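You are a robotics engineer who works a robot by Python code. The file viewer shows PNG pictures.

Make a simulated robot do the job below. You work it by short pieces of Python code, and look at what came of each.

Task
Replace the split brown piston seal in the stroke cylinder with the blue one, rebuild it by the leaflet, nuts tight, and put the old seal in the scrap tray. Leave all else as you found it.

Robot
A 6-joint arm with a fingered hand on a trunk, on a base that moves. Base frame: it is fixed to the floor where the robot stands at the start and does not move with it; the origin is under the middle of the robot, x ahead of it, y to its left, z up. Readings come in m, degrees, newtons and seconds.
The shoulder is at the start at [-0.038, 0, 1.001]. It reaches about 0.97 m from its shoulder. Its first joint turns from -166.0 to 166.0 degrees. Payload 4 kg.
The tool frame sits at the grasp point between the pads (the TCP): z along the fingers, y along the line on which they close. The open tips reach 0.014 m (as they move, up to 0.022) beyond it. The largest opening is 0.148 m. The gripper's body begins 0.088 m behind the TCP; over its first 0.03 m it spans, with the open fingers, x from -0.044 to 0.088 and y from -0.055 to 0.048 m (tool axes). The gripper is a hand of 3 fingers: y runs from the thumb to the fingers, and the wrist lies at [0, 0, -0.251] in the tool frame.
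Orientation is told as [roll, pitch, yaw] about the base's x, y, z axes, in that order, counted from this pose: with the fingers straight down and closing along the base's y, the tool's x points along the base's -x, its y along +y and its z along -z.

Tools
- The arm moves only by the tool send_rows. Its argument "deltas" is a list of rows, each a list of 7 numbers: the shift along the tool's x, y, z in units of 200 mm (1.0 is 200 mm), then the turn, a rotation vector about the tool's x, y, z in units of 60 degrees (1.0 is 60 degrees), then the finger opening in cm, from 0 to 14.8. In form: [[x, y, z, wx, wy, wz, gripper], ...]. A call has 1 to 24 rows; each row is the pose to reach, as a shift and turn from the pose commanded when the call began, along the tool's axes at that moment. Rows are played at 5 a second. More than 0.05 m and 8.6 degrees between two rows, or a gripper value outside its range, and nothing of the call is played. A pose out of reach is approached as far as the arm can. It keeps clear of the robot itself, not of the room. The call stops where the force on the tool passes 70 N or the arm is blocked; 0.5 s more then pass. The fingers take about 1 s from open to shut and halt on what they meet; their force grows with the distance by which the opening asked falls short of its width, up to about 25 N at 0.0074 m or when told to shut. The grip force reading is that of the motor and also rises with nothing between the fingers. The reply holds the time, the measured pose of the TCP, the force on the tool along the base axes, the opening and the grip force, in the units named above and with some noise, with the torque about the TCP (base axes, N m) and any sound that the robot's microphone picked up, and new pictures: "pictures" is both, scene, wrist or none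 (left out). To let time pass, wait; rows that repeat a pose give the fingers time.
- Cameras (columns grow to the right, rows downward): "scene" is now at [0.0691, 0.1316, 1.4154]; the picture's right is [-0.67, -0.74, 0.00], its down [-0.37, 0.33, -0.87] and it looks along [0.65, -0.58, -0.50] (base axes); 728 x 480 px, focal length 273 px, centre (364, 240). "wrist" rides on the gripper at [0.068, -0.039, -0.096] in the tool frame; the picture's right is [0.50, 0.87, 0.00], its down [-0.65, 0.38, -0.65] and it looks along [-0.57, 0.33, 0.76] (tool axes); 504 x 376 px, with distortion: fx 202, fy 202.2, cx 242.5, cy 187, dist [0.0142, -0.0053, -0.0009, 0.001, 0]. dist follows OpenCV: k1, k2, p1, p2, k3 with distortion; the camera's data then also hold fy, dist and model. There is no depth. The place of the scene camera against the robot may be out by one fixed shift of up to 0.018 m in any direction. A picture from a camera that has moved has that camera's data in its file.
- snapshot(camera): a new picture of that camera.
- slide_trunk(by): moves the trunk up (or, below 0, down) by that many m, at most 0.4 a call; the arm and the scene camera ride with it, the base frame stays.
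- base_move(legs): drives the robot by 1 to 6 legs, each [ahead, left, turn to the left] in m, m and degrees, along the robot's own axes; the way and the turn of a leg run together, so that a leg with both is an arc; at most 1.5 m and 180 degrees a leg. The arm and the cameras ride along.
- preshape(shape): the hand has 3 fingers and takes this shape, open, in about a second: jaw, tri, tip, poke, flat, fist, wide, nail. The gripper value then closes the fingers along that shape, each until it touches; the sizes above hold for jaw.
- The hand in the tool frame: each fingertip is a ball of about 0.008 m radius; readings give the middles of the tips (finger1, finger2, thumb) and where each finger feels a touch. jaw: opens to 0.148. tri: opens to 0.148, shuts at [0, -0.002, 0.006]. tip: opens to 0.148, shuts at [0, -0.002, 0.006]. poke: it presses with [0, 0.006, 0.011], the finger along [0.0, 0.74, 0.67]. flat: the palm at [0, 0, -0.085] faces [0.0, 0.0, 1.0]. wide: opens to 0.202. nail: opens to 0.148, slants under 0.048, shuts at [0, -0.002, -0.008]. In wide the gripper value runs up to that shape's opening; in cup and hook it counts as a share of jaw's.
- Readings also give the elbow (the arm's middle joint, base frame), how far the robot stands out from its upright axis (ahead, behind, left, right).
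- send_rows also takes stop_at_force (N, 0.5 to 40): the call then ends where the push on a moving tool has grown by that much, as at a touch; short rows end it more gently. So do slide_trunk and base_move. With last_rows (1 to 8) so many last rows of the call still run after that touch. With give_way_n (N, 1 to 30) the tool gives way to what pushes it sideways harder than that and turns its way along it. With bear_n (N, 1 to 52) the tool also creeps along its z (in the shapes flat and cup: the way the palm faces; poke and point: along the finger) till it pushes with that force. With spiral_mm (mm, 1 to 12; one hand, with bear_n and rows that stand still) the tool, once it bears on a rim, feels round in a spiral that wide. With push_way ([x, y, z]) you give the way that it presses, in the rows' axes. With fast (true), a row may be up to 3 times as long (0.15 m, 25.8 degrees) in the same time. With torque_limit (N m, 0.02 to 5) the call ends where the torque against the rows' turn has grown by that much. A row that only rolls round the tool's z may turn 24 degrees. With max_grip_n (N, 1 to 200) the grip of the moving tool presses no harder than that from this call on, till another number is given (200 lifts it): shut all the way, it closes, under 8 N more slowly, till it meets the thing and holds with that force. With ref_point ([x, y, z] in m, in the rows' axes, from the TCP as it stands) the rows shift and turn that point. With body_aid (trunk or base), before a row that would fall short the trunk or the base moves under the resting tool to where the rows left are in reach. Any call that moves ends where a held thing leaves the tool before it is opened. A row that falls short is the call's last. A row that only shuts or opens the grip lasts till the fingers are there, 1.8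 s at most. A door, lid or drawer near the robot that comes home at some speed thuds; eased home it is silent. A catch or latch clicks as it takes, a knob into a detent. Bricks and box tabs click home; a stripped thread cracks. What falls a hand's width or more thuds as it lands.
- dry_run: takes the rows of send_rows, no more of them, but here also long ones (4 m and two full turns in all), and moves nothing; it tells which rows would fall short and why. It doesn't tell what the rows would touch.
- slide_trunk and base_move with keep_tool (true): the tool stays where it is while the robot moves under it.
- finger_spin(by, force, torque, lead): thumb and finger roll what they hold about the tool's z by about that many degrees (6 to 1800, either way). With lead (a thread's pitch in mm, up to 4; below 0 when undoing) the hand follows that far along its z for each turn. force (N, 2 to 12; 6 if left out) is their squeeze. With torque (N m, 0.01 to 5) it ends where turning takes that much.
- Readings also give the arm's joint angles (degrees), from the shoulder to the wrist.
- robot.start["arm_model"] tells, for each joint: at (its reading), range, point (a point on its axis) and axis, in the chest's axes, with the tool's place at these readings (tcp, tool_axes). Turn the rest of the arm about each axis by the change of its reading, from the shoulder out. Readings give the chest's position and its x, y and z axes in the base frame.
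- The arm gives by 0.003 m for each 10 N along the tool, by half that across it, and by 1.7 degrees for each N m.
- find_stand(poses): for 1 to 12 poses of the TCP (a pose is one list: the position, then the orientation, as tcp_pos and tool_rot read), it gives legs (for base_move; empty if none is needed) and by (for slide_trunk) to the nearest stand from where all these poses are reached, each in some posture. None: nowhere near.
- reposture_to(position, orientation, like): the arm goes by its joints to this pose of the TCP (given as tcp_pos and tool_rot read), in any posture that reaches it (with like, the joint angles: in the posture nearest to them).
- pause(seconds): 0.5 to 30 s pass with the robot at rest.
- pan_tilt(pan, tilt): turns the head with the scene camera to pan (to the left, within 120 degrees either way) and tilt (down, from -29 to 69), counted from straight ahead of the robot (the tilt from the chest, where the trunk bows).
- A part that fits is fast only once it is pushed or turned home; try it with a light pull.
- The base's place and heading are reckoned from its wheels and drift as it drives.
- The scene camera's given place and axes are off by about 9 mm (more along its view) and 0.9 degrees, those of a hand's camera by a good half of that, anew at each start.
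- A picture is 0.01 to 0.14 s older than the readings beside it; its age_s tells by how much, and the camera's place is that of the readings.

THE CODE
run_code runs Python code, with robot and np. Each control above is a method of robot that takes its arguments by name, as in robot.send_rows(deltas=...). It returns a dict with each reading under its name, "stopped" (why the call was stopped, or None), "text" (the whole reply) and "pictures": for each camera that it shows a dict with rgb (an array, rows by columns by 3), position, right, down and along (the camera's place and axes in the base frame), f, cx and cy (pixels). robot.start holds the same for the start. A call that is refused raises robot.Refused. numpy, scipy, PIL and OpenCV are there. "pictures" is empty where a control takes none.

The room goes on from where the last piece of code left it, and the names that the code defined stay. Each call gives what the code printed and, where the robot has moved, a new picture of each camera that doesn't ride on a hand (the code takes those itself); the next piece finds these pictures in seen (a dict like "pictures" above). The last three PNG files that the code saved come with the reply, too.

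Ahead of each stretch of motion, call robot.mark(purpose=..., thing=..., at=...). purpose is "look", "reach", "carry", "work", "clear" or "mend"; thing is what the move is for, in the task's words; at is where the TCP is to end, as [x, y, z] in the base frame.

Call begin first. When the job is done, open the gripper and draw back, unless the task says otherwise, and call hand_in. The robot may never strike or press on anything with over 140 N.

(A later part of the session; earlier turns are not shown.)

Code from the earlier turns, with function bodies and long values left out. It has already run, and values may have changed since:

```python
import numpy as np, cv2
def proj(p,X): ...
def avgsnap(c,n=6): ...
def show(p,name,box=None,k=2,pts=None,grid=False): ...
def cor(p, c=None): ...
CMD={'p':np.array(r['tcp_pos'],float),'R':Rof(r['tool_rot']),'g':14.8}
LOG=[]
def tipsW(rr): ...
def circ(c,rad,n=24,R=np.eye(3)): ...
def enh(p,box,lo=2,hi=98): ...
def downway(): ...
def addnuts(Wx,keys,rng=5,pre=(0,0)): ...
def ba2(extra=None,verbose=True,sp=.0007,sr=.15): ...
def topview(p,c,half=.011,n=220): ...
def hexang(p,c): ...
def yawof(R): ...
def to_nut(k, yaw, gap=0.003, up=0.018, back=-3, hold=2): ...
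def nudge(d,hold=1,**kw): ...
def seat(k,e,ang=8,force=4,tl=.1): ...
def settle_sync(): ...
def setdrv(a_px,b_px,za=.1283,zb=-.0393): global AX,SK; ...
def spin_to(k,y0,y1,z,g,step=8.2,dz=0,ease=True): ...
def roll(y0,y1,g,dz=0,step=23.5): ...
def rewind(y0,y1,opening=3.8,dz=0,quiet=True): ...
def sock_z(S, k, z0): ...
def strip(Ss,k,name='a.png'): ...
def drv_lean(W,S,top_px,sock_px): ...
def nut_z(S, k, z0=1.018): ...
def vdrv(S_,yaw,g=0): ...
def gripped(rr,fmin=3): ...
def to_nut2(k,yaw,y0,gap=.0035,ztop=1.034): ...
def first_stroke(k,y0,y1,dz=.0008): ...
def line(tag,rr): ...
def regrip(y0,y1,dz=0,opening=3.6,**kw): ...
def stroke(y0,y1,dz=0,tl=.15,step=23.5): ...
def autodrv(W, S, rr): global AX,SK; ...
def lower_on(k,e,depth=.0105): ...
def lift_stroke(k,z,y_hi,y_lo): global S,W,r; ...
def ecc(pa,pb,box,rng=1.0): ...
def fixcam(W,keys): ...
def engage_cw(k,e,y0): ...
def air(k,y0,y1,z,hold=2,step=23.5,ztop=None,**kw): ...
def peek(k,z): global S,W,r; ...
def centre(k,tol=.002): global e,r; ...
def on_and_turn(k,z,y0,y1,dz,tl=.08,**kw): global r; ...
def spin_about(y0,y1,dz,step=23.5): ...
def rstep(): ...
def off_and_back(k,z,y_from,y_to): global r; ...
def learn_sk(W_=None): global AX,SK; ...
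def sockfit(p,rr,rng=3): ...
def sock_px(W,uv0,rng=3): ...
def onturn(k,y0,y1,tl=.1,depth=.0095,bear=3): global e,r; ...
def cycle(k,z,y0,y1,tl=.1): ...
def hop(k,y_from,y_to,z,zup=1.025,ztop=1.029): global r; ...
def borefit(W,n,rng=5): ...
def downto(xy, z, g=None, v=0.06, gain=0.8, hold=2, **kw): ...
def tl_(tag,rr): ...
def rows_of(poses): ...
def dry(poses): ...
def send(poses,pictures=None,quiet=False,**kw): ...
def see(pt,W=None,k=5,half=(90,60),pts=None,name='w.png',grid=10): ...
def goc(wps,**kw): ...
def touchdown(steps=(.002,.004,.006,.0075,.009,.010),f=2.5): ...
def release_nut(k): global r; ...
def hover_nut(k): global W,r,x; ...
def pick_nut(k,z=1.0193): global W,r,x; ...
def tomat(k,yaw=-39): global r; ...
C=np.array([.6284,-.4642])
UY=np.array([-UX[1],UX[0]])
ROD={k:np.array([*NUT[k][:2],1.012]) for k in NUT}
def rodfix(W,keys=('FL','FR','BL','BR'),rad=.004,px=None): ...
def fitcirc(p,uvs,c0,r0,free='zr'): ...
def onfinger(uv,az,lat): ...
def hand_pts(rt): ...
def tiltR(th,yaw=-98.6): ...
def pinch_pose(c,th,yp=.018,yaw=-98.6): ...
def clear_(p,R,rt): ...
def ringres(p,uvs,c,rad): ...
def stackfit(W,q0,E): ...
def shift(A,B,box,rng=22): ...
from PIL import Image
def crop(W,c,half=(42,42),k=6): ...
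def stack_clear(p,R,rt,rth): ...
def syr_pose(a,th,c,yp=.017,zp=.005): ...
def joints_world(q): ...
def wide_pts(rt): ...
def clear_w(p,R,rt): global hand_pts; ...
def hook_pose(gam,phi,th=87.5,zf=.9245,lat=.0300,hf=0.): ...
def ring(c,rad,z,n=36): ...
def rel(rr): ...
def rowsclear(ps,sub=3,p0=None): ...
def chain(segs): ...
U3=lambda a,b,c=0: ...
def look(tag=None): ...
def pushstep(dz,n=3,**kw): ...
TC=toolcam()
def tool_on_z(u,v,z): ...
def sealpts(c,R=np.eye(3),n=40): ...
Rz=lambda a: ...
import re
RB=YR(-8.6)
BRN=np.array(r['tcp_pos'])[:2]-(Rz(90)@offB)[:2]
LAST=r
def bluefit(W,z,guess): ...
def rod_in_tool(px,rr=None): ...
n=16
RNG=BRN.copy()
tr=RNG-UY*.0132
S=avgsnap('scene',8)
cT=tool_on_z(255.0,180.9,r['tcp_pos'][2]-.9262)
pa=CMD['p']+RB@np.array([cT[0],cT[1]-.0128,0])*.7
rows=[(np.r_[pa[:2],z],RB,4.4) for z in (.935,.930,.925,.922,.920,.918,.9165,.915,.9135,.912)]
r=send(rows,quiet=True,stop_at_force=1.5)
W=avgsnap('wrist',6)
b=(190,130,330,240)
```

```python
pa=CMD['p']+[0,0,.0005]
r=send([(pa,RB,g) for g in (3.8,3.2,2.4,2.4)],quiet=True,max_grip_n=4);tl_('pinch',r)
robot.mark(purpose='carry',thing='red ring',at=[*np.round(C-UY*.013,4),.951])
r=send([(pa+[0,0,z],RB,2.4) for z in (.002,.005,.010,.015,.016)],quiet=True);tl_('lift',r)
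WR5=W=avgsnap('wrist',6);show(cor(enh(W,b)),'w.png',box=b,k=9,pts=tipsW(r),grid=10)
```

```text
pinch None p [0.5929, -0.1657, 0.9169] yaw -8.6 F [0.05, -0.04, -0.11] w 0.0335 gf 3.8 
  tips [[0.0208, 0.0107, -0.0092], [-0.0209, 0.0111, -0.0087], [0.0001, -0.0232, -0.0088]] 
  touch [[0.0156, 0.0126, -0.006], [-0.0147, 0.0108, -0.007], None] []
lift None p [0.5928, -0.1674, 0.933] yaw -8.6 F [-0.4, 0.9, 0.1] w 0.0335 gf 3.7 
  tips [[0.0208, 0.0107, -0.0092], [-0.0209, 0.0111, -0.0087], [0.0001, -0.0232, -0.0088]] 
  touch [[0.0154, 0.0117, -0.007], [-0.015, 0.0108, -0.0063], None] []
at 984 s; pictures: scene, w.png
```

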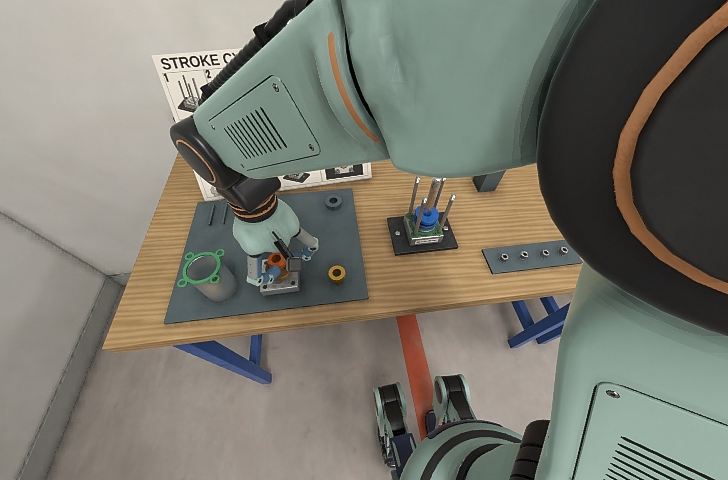

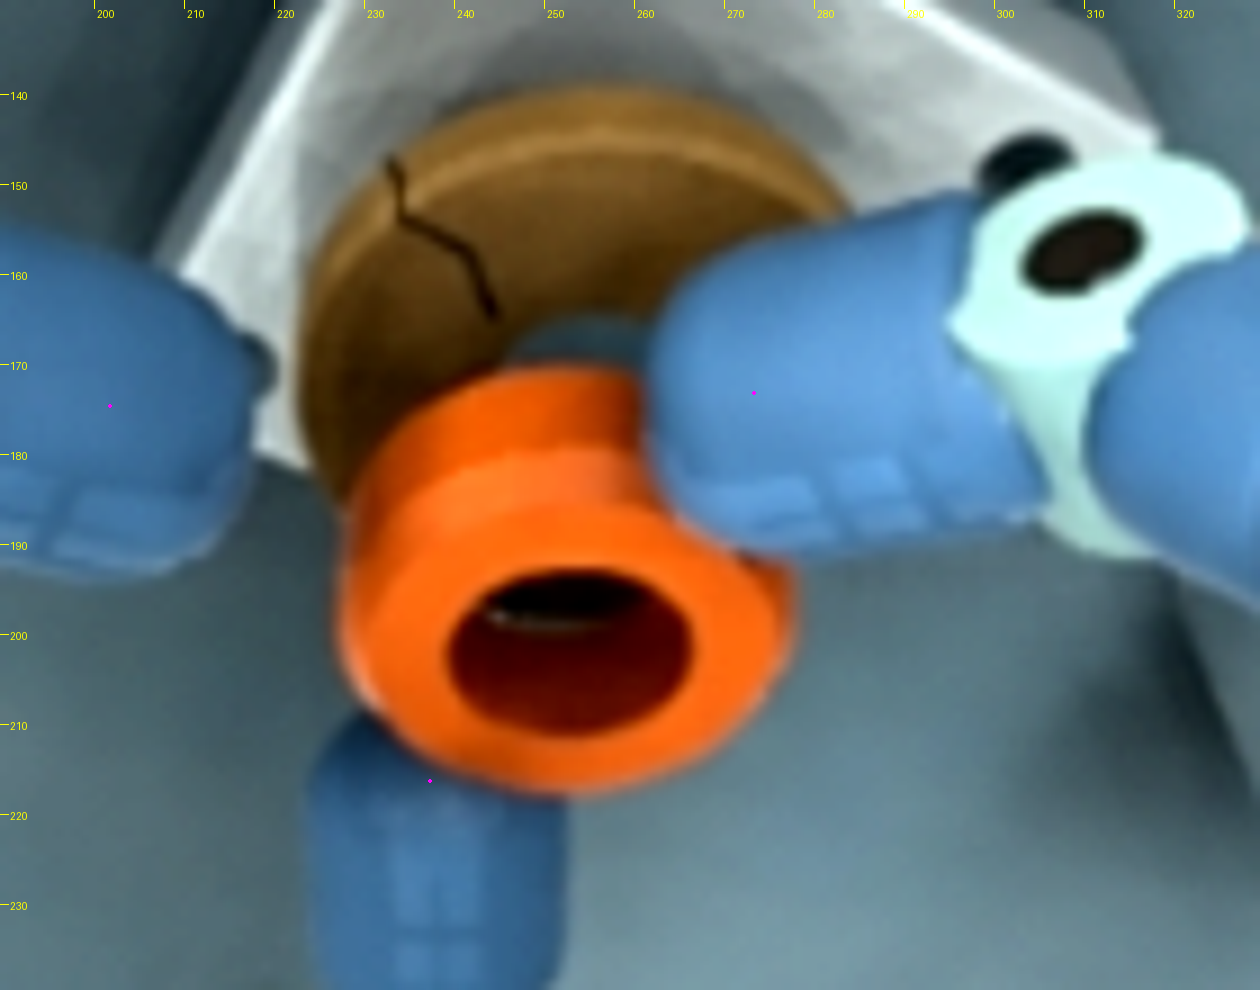

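```python
for h in (.009,.010,.011,.012):
    cT=tool_on_z(252.8,202.0,.0006-h);o=proj(TC,circ(np.r_[cT[:2],.0006],.0165,72));o2=proj(TC,circ(np.r_[cT[:2],.0026-h],.0165,72));print(h,np.round(cT,4),'bottom edge v',round(o[:,1].min(),1),'(170.0) chamfer edge',round(o2[:,1].min(),1),'(179.3) width',round(o2[:,0].min(),1),round(o2[:,0].max(),1),'(226.8,278)')
cT=tool_on_z(252.8,202.0,-.0104)
tx=C-(RB@cT)[:2];pa=CMD['p'].copy()
r=goc([np.r_[pa[:2],1.0],np.r_[tx,1.07]+U3(0,.05),np.r_[tx,1.065],np.r_[tx,1.041]],v=.16,blend=[.05,.03,.015]);tl_('over',r);print(np.array(r['tcp_pos'])[:2]-tx)
WR6=W=avgsnap('wrist',8)
pts=circ(np.r_[C,1.032],.006,12)+[[*ROD[k][:2],1.012] for k in ROD]
b=(190,105,320,230);show(cor(enh(W,b)),'w.png',box=b,k=9,pts=pts,grid=10)
```

```text
0.009 [-0.0019  0.0111 -0.0084] bottom edge v 172.3 (170.0) chamfer edge 179.5 (179.3) width 226.7 278.7 (226.8,278)
0.01 [-0.0011  0.0106 -0.0094] bottom edge v 171.0 (170.0) chamfer edge 179.2 (179.3) width 226.4 279.0 (226.8,278)
0.011 [-0.0002  0.01   -0.0104] bottom edge v 169.6 (170.0) chamfer edge 179.0 (179.3) width 226.1 279.3 (226.8,278)
0.012 [ 0.0006  0.0094 -0.0114] bottom edge v 168.3 (170.0) chamfer edge 178.7 (179.3) width 225.8 279.6 (226.8,278)
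over None p [0.6264, -0.4744, 1.0424] yaw -8.6 F [-0.6, -0.7, -0.1] w 0.0335 gf 3.8 
  tips [[0.0208, 0.0107, -0.0092], [-0.0209, 0.0111, -0.0087], [0.0001, -0.0232, -0.0088]] 
  touch [[0.0147, 0.0123, -0.0059], [-0.015, 0.0103, -0.0059], None] []
[-0.0003 -0.0003]
at 992 s; pictures: scene, w.png
```

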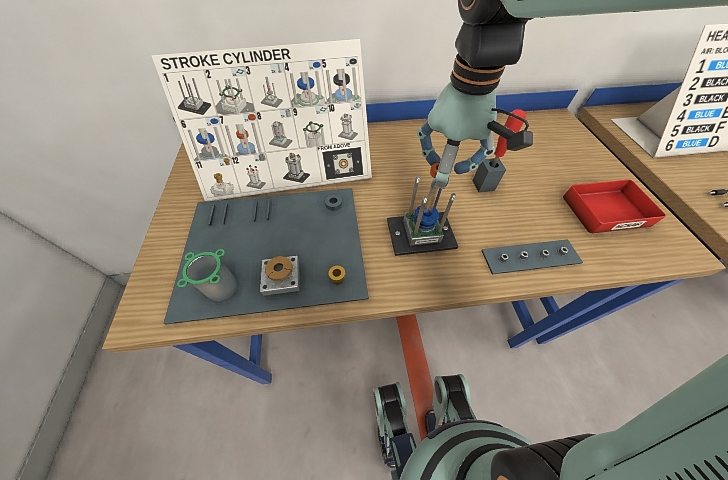

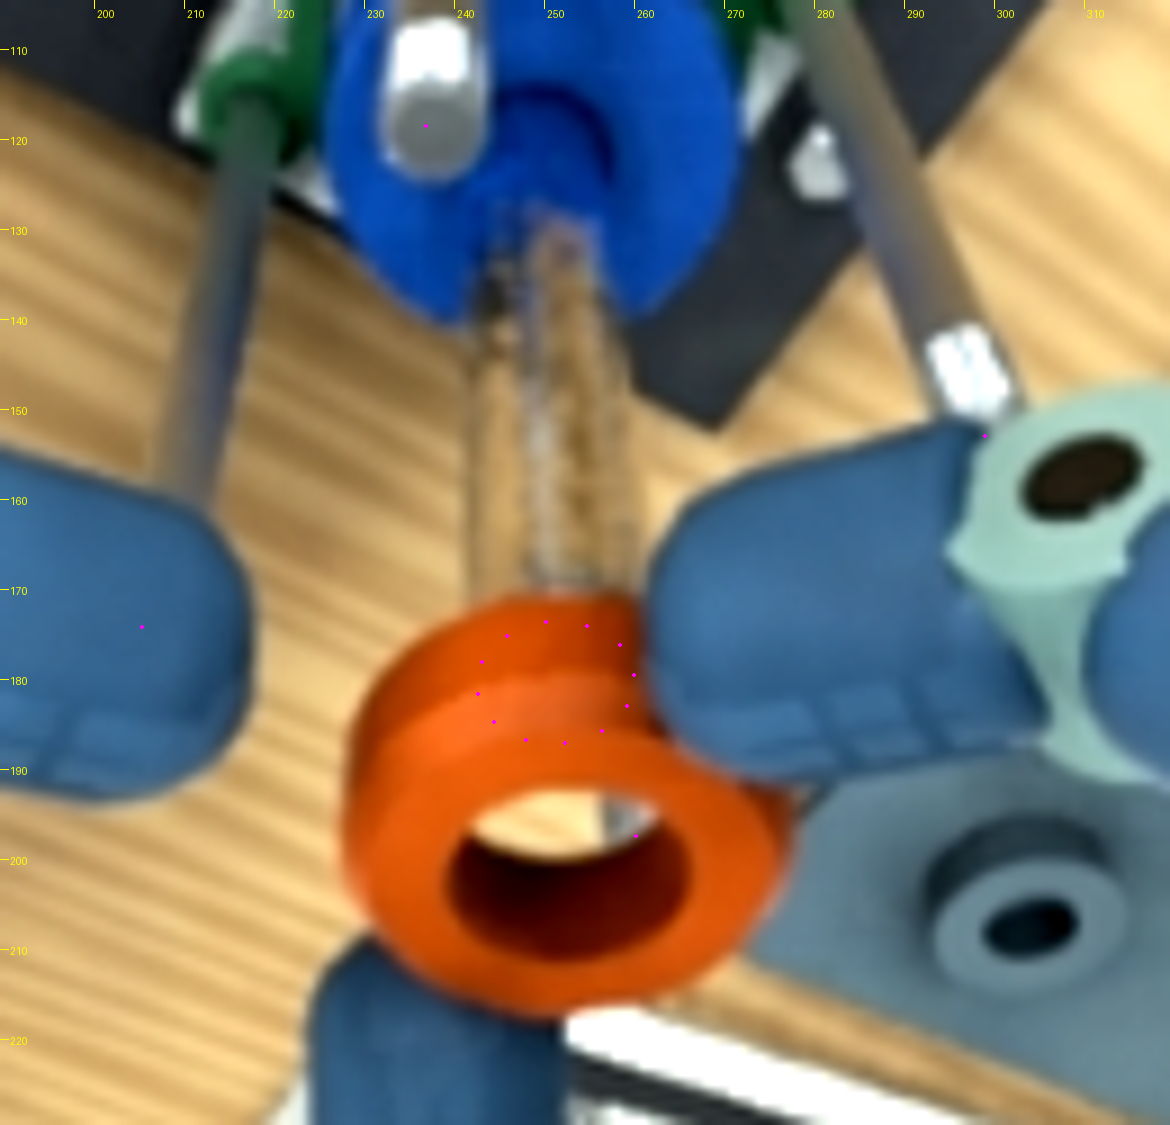

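```python
cr=rod_in_tool({'FR':(237.7,119.2),'BL':(259.3,196.0)})
cr=rod_in_tool({'FR':(237.7,119.2)});cT=tool_on_z(252.7,202.1,-.0102);print(cr,cT)
d=np.r_[cr-cT[:2],0];print(d)
pa=CMD['p']+RB@d*.7
r=send([(pa+[0,0,-z],RB,2.4) for z in (.002,.004,.006,.008,.010,.012,.015,.019,.024)],quiet=True,stop_at_force=1.5);tl_('on',r)
W=avgsnap('wrist',6);b=(200,140,310,235);show(cor(enh(W,b)),'w.png',box=b,k=9,grid=10)
```

```text
[[-0.0, 10.3], [0.8, 8.5]]
[[-0.0, 10.3]]
[-0.      0.0103] [-0.0005  0.0101 -0.0102]
[0.0005 0.0002 0.    ]
on None p [0.6245, -0.4732, 1.0175] yaw -8.6 F [-0.9, 0.2, -0.7] w 0.0335 gf 3.6 
  tips [[0.0208, 0.0107, -0.0092], [-0.0209, 0.0111, -0.0087], [0.0001, -0.0232, -0.0088]] 
  touch [[0.0146, 0.0118, -0.0065], [-0.0145, 0.0111, -0.0068], None] []
at 998 s; pictures: scene, w.png
```

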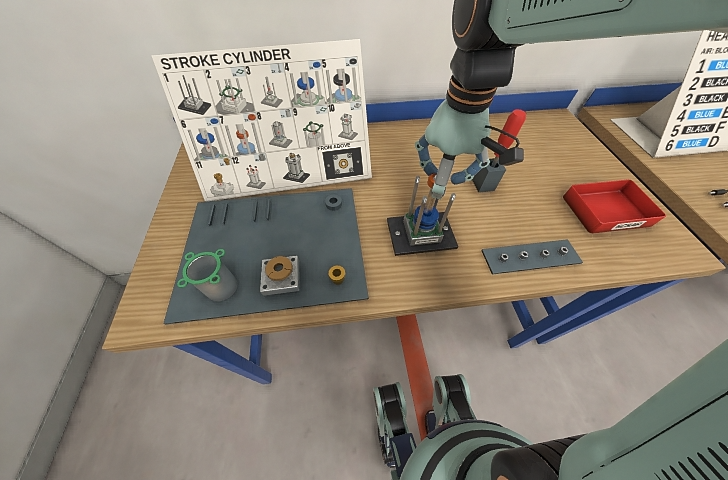

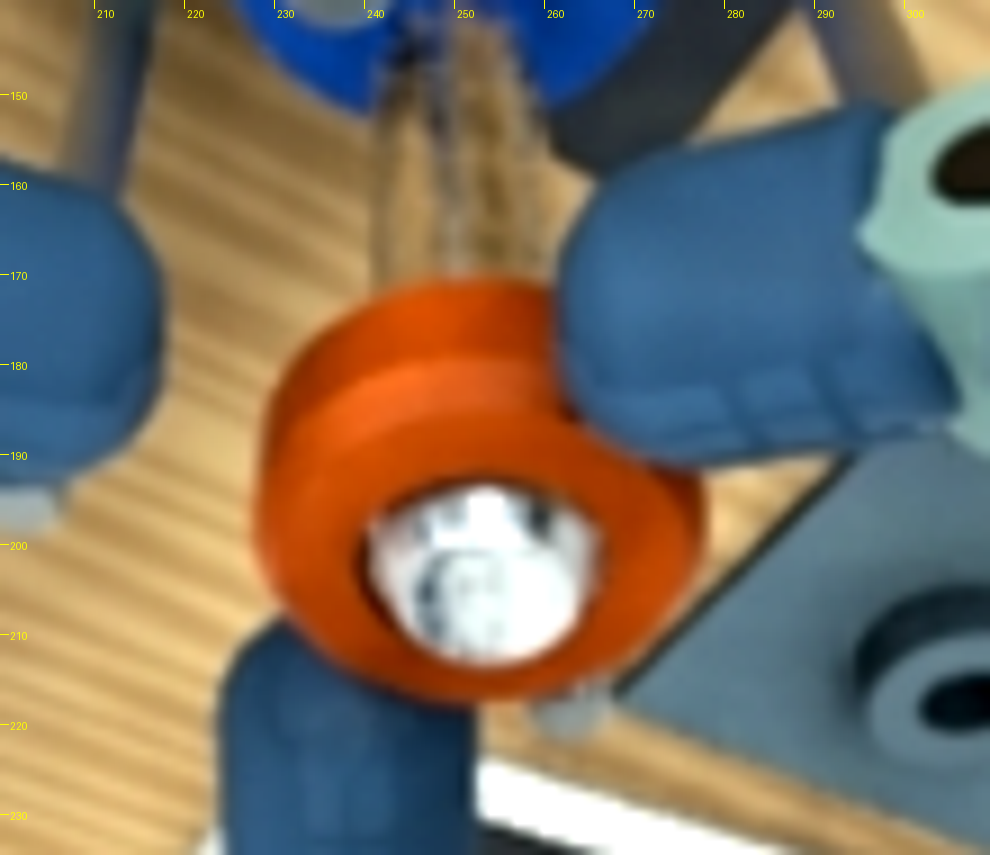

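```python
pa=CMD['p']+U3(.0003,0);n=14
r=send([(pa+[0,0,(.951-pa[2])*i/n],RB,2.4) for i in range(1,n+1)],quiet=True,stop_at_force=2);tl_('down',r)
W=avgsnap('wrist',6);b=(180,110,340,250);show(cor(enh(W,b)),'w.png',box=b,k=7,grid=10)
for yy in (.008,.009,.010):
    print(yy,clear_(np.r_[C-UY*yy,.956],RB,17))
```

```text
down None p [0.627, -0.474, 0.9517] yaw -8.6 F [-0.6, 0.6, -0.1] w 0.0332 gf 3.7 
  tips [[0.0208, 0.0107, -0.0092], [-0.0209, 0.0111, -0.0087], [0.0001, -0.0232, -0.0088]] 
  touch [[0.0143, 0.0106, -0.0058], [-0.0157, 0.0107, -0.0066], None] []
0.008 {'FL': (1.9, 'f1prox'), 'FR': (12.8, 'thdist'), 'BR': (12.9, 'thdist'), 'BL': (1.9, 'f2prox'), 'piston': (-1.6, 'f1dist'), 'block': (42.0, 'f1dist'), 'plate': (68.0, 'f1dist')}
0.009 {'FL': (2.5, 'f1prox'), 'FR': (12.8, 'thdist'), 'BR': (12.9, 'thdist'), 'BL': (2.5, 'f2prox'), 'piston': (-1.6, 'f2dist'), 'block': (42.0, 'f1dist'), 'plate': (68.0, 'f1dist')}
0.01 {'FL': (3.1, 'f1prox'), 'FR': (12.8, 'thdist'), 'BR': (13.0, 'thdist'), 'BL': (3.2, 'f2prox'), 'piston': (-1.5, 'f1dist'), 'block': (42.0, 'f1dist'), 'plate': (68.0, 'f1dist')}
at 1004 s; pictures: scene, w.png
```

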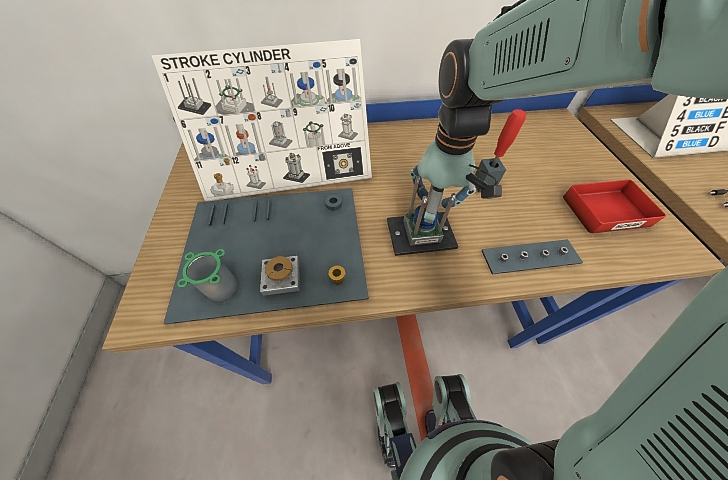

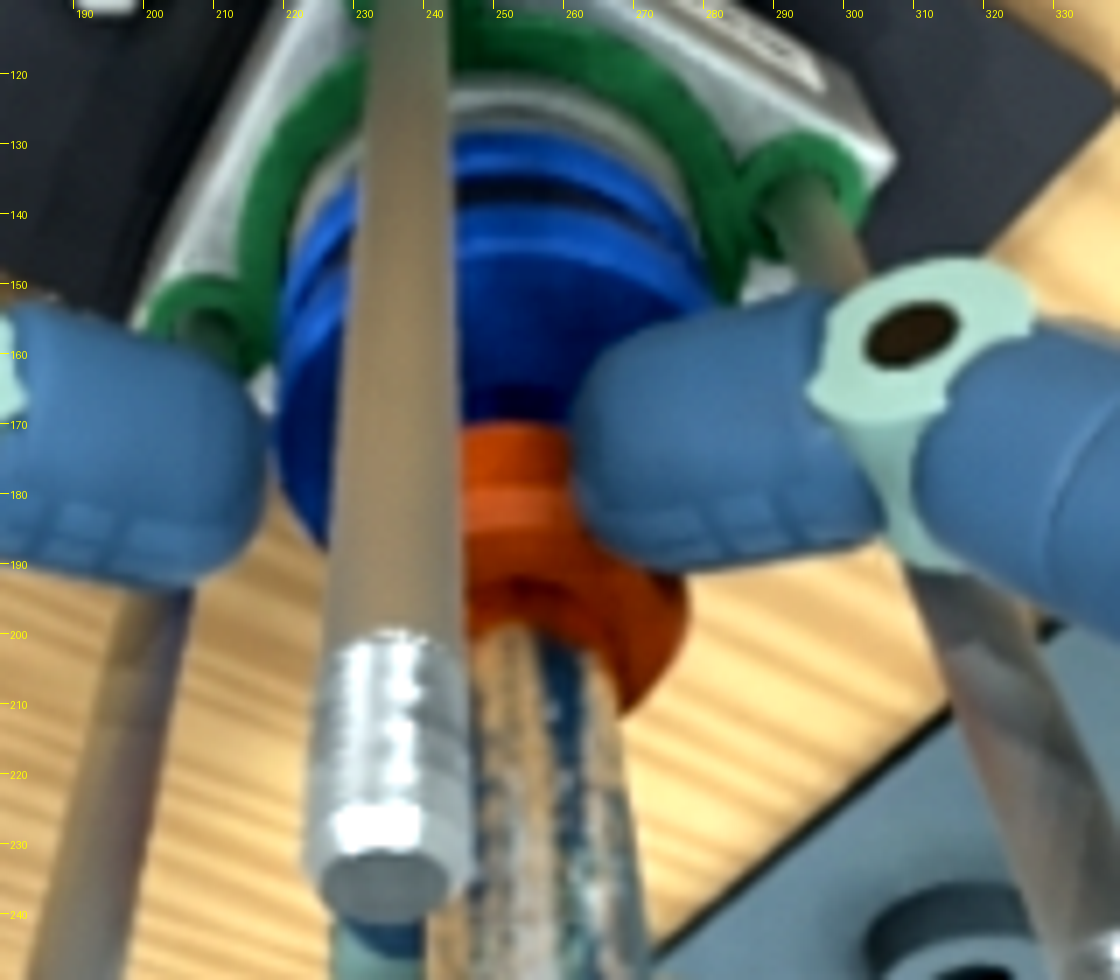

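```python
pa=CMD['p'].copy()
r=send([(pa,RB,3.4),(pa,RB,4.2),(pa+[0,0,.003],RB,4.6),(pa+[0,0,.012],RB,4.8),(pa+[0,0,.021],RB,4.8)],quiet=True);tl_('drop',r)
robot.mark(purpose='work',thing='red ring (press home)',at=[*np.round(C-UY*.009,4),.958])
r=robot.preshape(shape='tip');LAST=r;CMD['g']=14.8;tl_('shape',r)
WR7=W=avgsnap('wrist',8);t=np.array(r['tcp_pos'])
pts=circ(np.r_[C,.9440],.0165)+circ(np.r_[C,.934],.0246)+[[*ROD[k][:2],1.012] for k in ROD]+[[*ROD[k][:2],.9] for k in ROD]
b=(190,95,320,225);show(cor(enh(W,b)),'w.png',box=b,k=9,grid=10,pts=pts)
S=avgsnap('scene',8);show(S,'s.png',box=(385,175,470,255),k=10)
```

```text
drop None p [0.6265, -0.4735, 0.9721] yaw -8.6 F [-0.2, 1.2, -1.0] w 0.0476 gf 0.1 
  tips [[0.027, 0.0161, -0.0085], [-0.0267, 0.0165, -0.0087], [-0.0006, -0.0321, -0.0084]] 
  touch None []
shape None p [0.6264, -0.4735, 0.9719] yaw -8.6 F [-0.3, -0.8, 0.7] w 0.1411 gf 0.1 
  tips [[0.0711, 0.0408, 0.0056], [-0.071, 0.0409, 0.006], [-0.0003, -0.0797, 0.0059]] 
  touch None []
at 1009 s; pictures: scene, w.png, s.png
```

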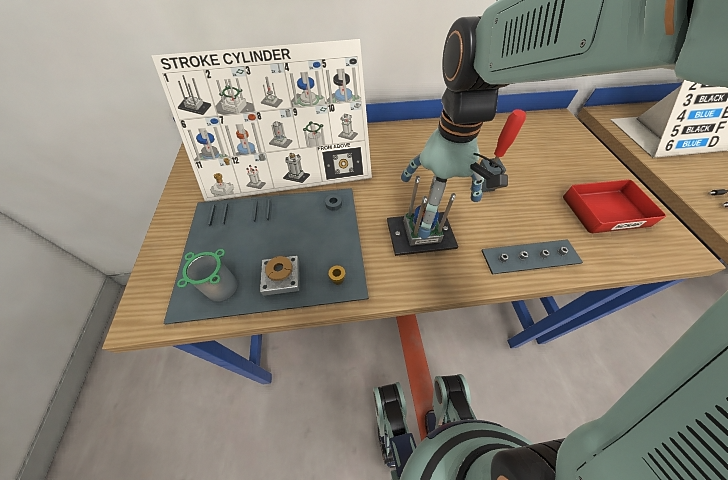

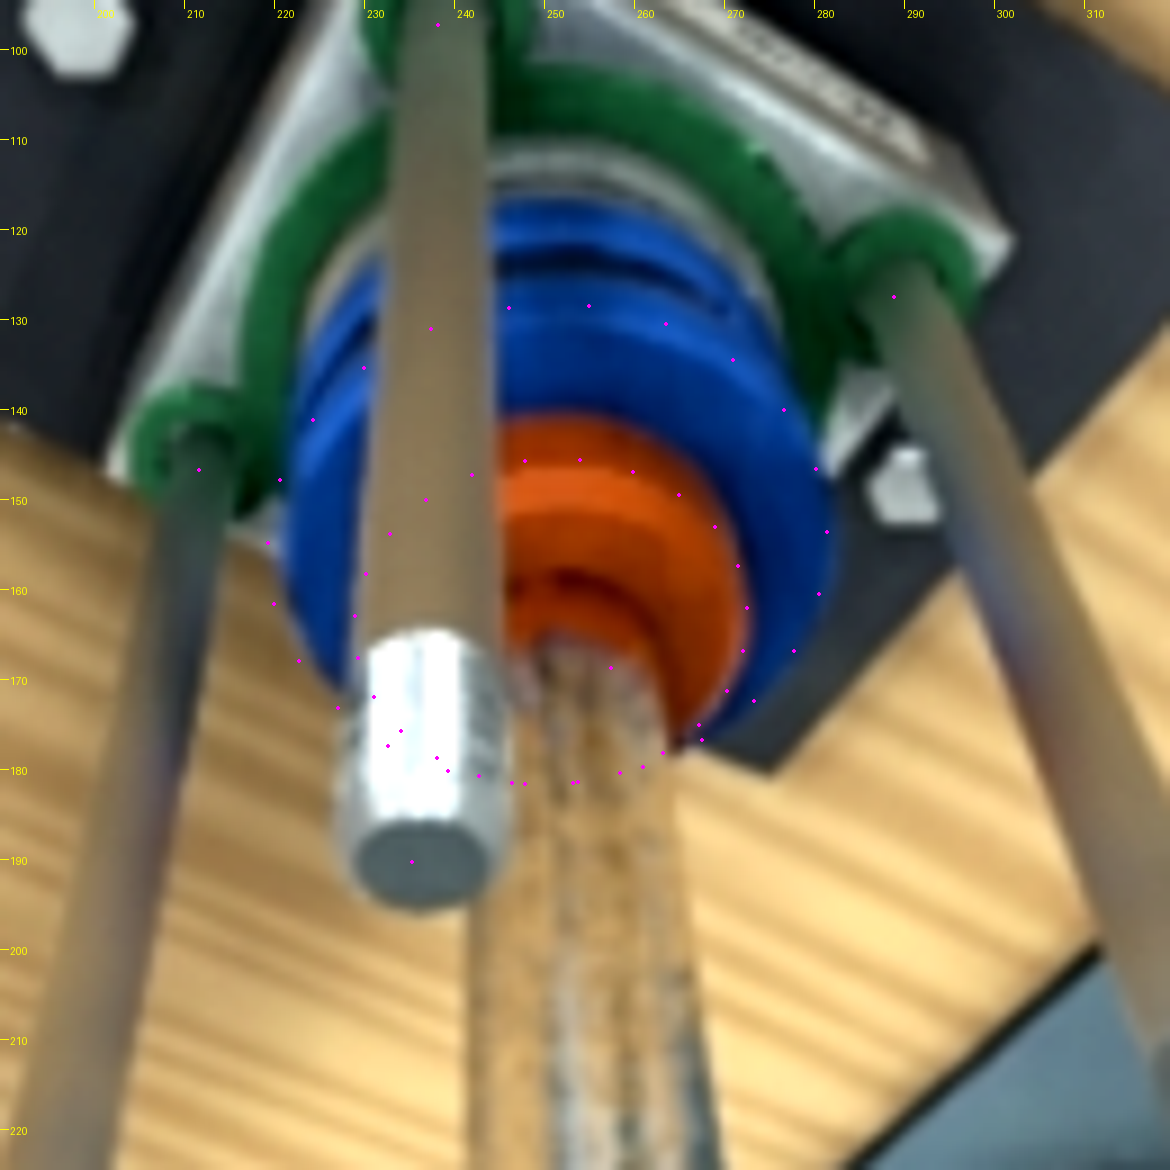

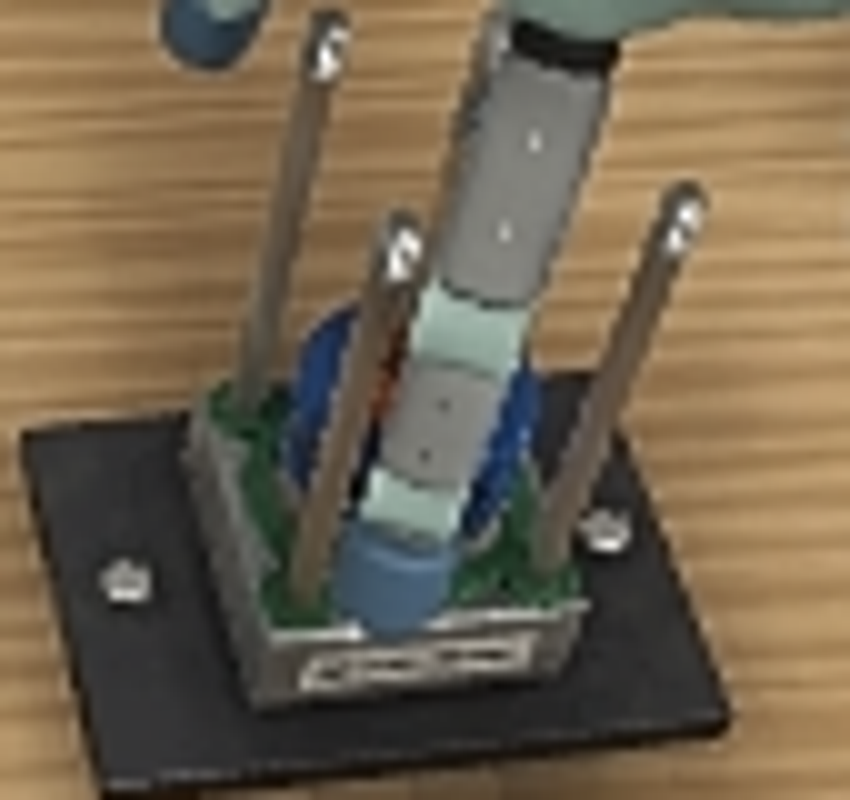

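```python
pa=CMD['p']+U3(0,.0008)
r=send([(pa+[0,0,-z],RB,g) for z,g in [(0,11),(0,7),(.001,4),(.002,2.2),(.003,1.7),(.004,1.7),(.004,1.7)]],quiet=True);tl_('in',r);rel(r)
pa=CMD['p'].copy()
r=send([(pa+[0,0,-z],RB,1.7) for z in (.002,.004,.006,.008,.010,.012)],quiet=True,stop_at_force=4);tl_('touch',r);rel(r)
W=avgsnap('wrist',6);b=(190,120,320,235);show(cor(enh(W,b)),'w.png',box=b,k=9,grid=10)
```

```text
in None p [0.6263, -0.473, 0.9678] yaw -8.6 F [-0.9, 0.7, 1.2] w 0.0216 gf 4.2 
  tips [[0.0135, 0.0067, 0.0053], [-0.0145, 0.0071, 0.0037], [0.0004, -0.0153, 0.0034]] 
  touch [[0.0084, 0.0091, 0.0052], [-0.0076, 0.0073, 0.0051], None] []
  tips rho,z,az [(14.4, 0.9624, -171.0), (13.9, 0.9641, -8.0), (24.3, 0.9644, -93.0)]  r [15.1, 16.1, 15.3]
  touch rho,z 9.1 0.9626
  touch rho,z 7.1 0.9627
touch stopped in row 6: the force on the tool changed by as much as was asked; the commanded pose now lies on the row's line, as far along as the tool got p [0.627, -0.4729, 0.9606] yaw -8.6 F [-0.2, 0.4, 2.7] w 0.0219 gf 4.0 
  tips [[0.0137, 0.0059, 0.0039], [-0.014, 0.0066, 0.0037], [0.0004, -0.0153, 0.0034]] 
  touch [[0.0091, 0.0077, 0.0081], [-0.009, 0.0076, 0.0086], None] ['heard: snap']
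  tips rho,z,az [(14.1, 0.9566, -168.0), (14.1, 0.9569, -9.0), (24.1, 0.9572, -91.0)]  r [14.9, 15.5, 15.3]
  touch rho,z 9.2 0.9525
  touch rho,z 9.0 0.952
at 1015 s; pictures: scene, w.png
```

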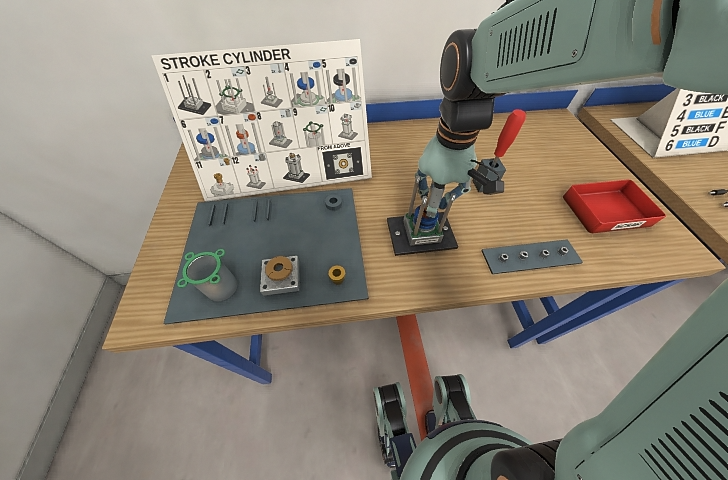

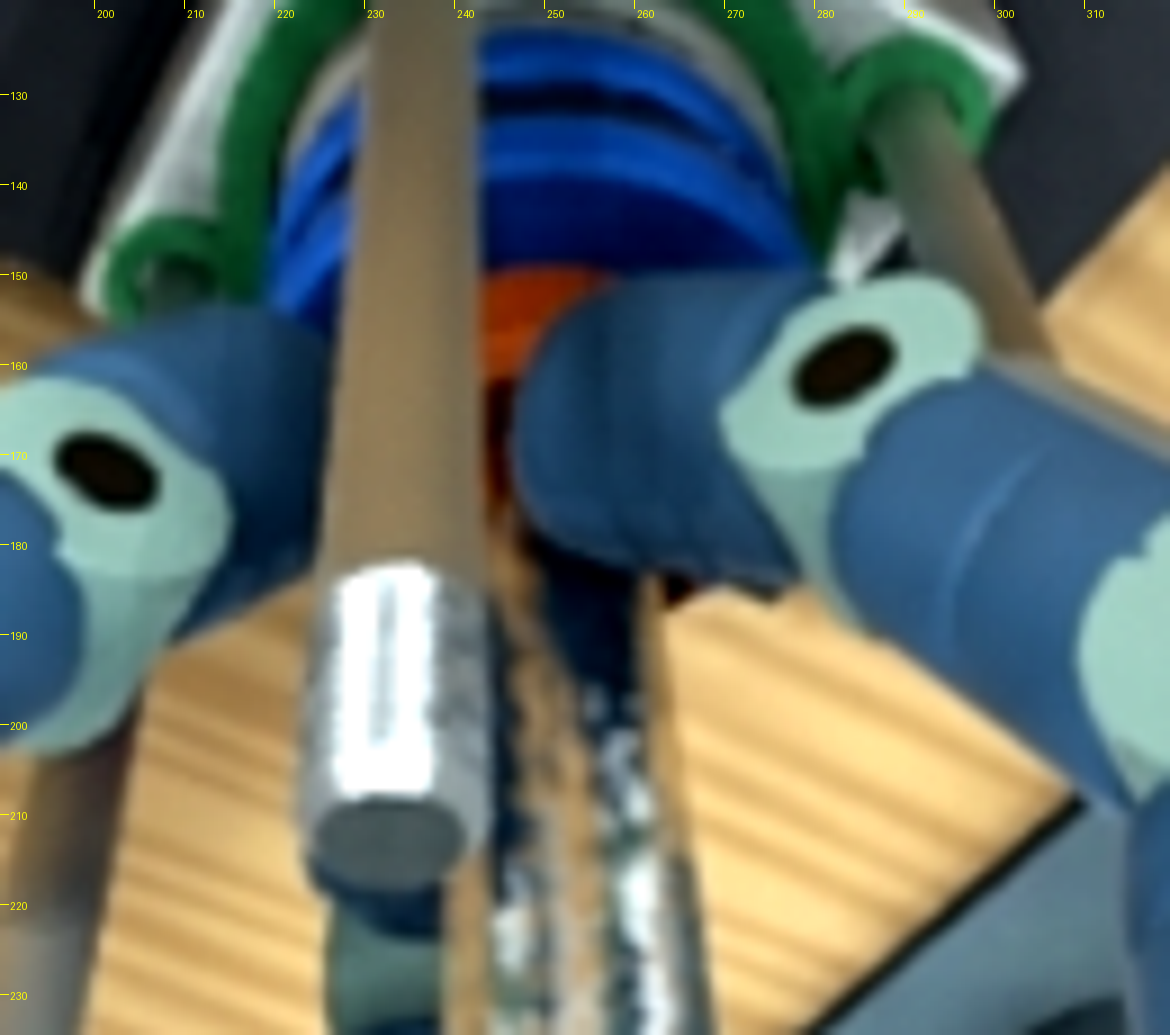

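```python
r,f=pushstep(.003,n=2)
robot.mark(purpose='clear',thing='red ring',at=list(np.round(np.r_[CMD['p'][:2],1.06],4)))
pa=CMD['p'].copy()
r=send([(pa+[0,0,.003],RB,2.4),(pa+[0,0,.006],RB,3.6)],quiet=True)
i0=[i for i,tx in enumerate(LOG) if re.search(r'tcp_pos: \[0.63[45]\d?, -0.46\d*, 0.96',tx)];print(i0)
for tx in LOG[i0[0]:i0[0]+14]:
    g=lambda k:(re.search(k+r': (.*)',tx) or [0,''])[1]
    ft=np.array(eval(g('fingertips')));print(g('tcp_pos'),g('tool_rot'),g('wrist_force'),'w',g('width'),'gf',g('finger_force'),'r',np.round(np.hypot(ft[:,0],ft[:,1])*1e3,1))
ims=[Image.fromarray(globals()[k]['rgb']).crop((140,60,360,280)).resize((660,660),Image.BICUBIC) for k in ['WT1','WT2','WT3','WT4']]
M=Image.new('RGB',(1320,1320))
for i,im in enumerate(ims): M.paste(im,((i%2)*660,(i//2)*660))
M.save('a.png')
```

```text
cmd 0.9576 z 0.9604 F [-1.7, 0.8, 7.6] gf 3.5 tipz [0.0039, 0.0037, 0.0034] [] None
[241, 242]
[0.6354, -0.4655, 0.9637] [0.0, 0.1, -38.6] [-0.4, 1.1, 0.0] w 0.0987 gf 0.1 r [56.  56.6 55.7]
[0.6353, -0.4654, 0.9634] [0.0, 0.1, -38.6] [-0.4, 0.1, 0.7] w 0.0533 gf 9.0 r [38.4 26.3 36.8]
[0.6348, -0.466, 1.0123] [0.0, 0.0, -38.6] [-0.3, 0.2, -1.2] w 0.0529 gf 9.0 r [38.4 26.3 36.8]
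[0.6181, -0.0354, 0.9875] [-0.1, 0.0, -38.6] [0.7, -0.4, -0.8] w 0.0528 gf 9.1 r [38.4 27.9 36. ]
[0.6186, -0.0358, 0.9352] [0.0, 0.0, -38.6] [0.6, -0.2, -0.7] w 0.0528 gf 9.1 r [38.4 27.9 36. ]
[0.6169, -0.0348, 0.93] [0.0, 0.1, -38.6] [-0.6, -0.2, -0.4] w 0.0534 gf 8.5 r [38.4 27.9 36. ]
[0.6172, -0.0375, 0.9784] [0.0, 0.0, -38.6] [-0.5, 0.6, -0.2] w 0.0961 gf 0.1 r [56.6 56.5 57.1]
[0.6096, -0.4621, 1.0541] [34.1, -0.1, -98.7] [0.0, -1.1, -1.0] w 0.0679 gf 0.1 r [41.  42.4 42. ]
[0.6097, -0.4622, 0.9636] [34.2, -0.1, -98.6] [0.2, -0.2, -0.3] w 0.0679 gf 0.0 r [41.  42.4 42. ]
[0.6105, -0.4632, 0.9245] [34.2, -0.1, -98.6] [-0.3, 0.2, -0.3] w 0.0679 gf 0.1 r [41.  42.4 42. ]
[0.6096, -0.4627, 0.9259] [34.3, -0.1, -98.5] [1.5, 0.1, 1.4] w 0.0503 gf 4.0 r [34.1 33.5 29.2]
[0.611, -0.4609, 0.9415] [34.0, 0.0, -98.6] [-0.3, 0.0, -3.7] w 0.0493 gf 4.4 r [33.1 33.5 29.2]
[0.6112, -0.461, 0.9415] [34.2, -0.1, -98.6] [1.3, -0.5, -3.1] w 0.0493 gf 4.0 r [33.1 33.5 29.2]
[0.6114, -0.4627, 0.9274] [34.2, 0.0, -98.5] [-0.2, -0.1, 1.3] w 0.0493 gf 4.1 r [33.5 33.5 29.2]
at 1016 s; pictures: scene, a.png
```

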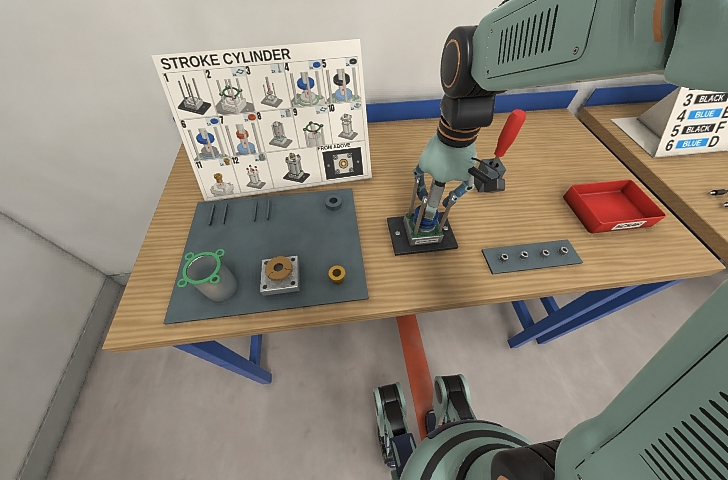

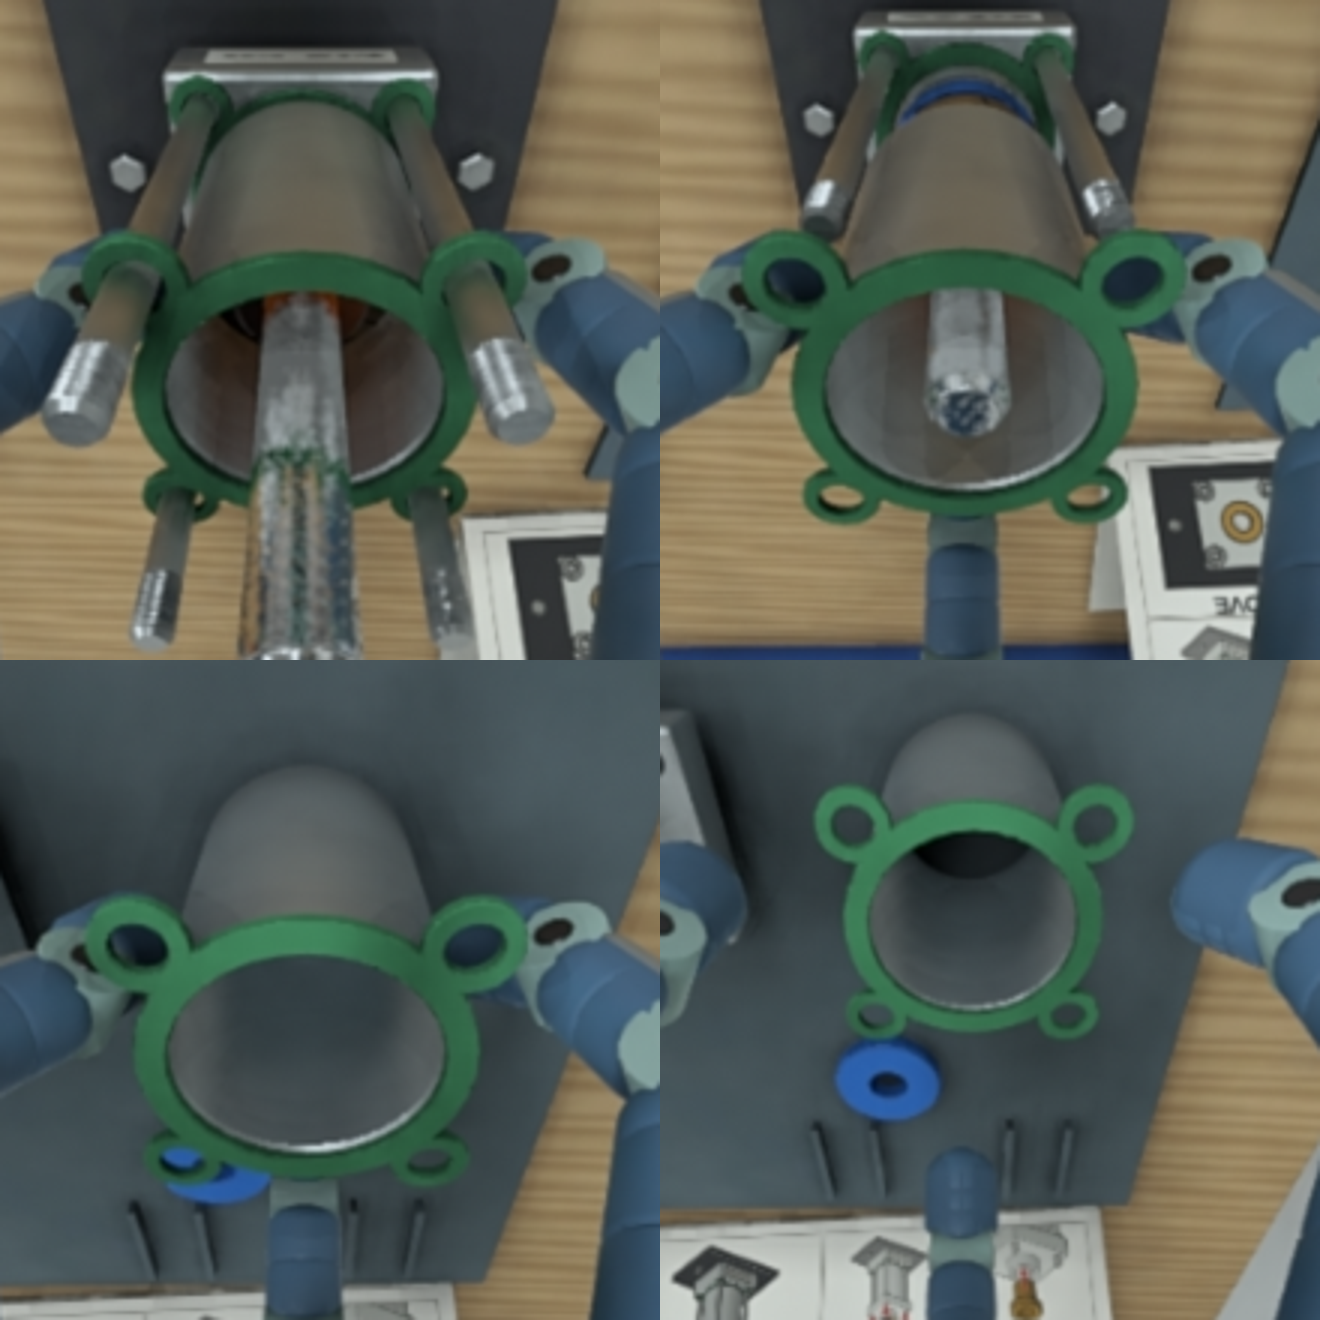

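```python
TB=np.array([.6107,-.0339]);tt_=TB-UY*.0205
robot.mark(purpose='reach',thing='tube with top gasket',at=[*np.round(tt_,4),.934])
pa=CMD['p'].copy()
r=goc([np.r_[pa[:2],1.075],np.r_[tt_,1.06],np.r_[tt_,.972]],v=.17,blend=[.02,.05],g=8.6,gspan=(.2,.6));tl_('hover',r);print(np.array(r['tcp_pos'])[:2]-tt_,r['joint angles'])
WU0=W=avgsnap('wrist',8)
def gpts(c,z,a=0):
    R=Rz(a-8.6);o=circ(np.r_[c,z],.0247,36)+circ(np.r_[c,z],.0307,36)
    for sx in(-1,1):
        for sy in(-1,1): o+=circ(np.r_[c,z]+R@[sx*.0259,sy*.0259,0],.0053,12)
    return o
b=(185,85,345,225);show(cor(enh(W,b)),'w.png',box=b,k=8,grid=10,pts=gpts(TB,.9475)+circ(np.r_[TB,.8655],.028,36))
```

```text
hover None p [0.6069, -0.0529, 0.9733] yaw -8.6 F [-0.3, 0.7, 0.6] w 0.0847 gf 0.1 
  tips [[0.0444, 0.0249, 0.006], [-0.0447, 0.0254, 0.006], [-0.0004, -0.0514, 0.0059]] 
  touch None []
[-0.0007  0.0013] [-53.5, 22.3, 0.0, 81.1, -9.7, 70.1, -33.4]
at 1022 s; pictures: scene, w.png
```

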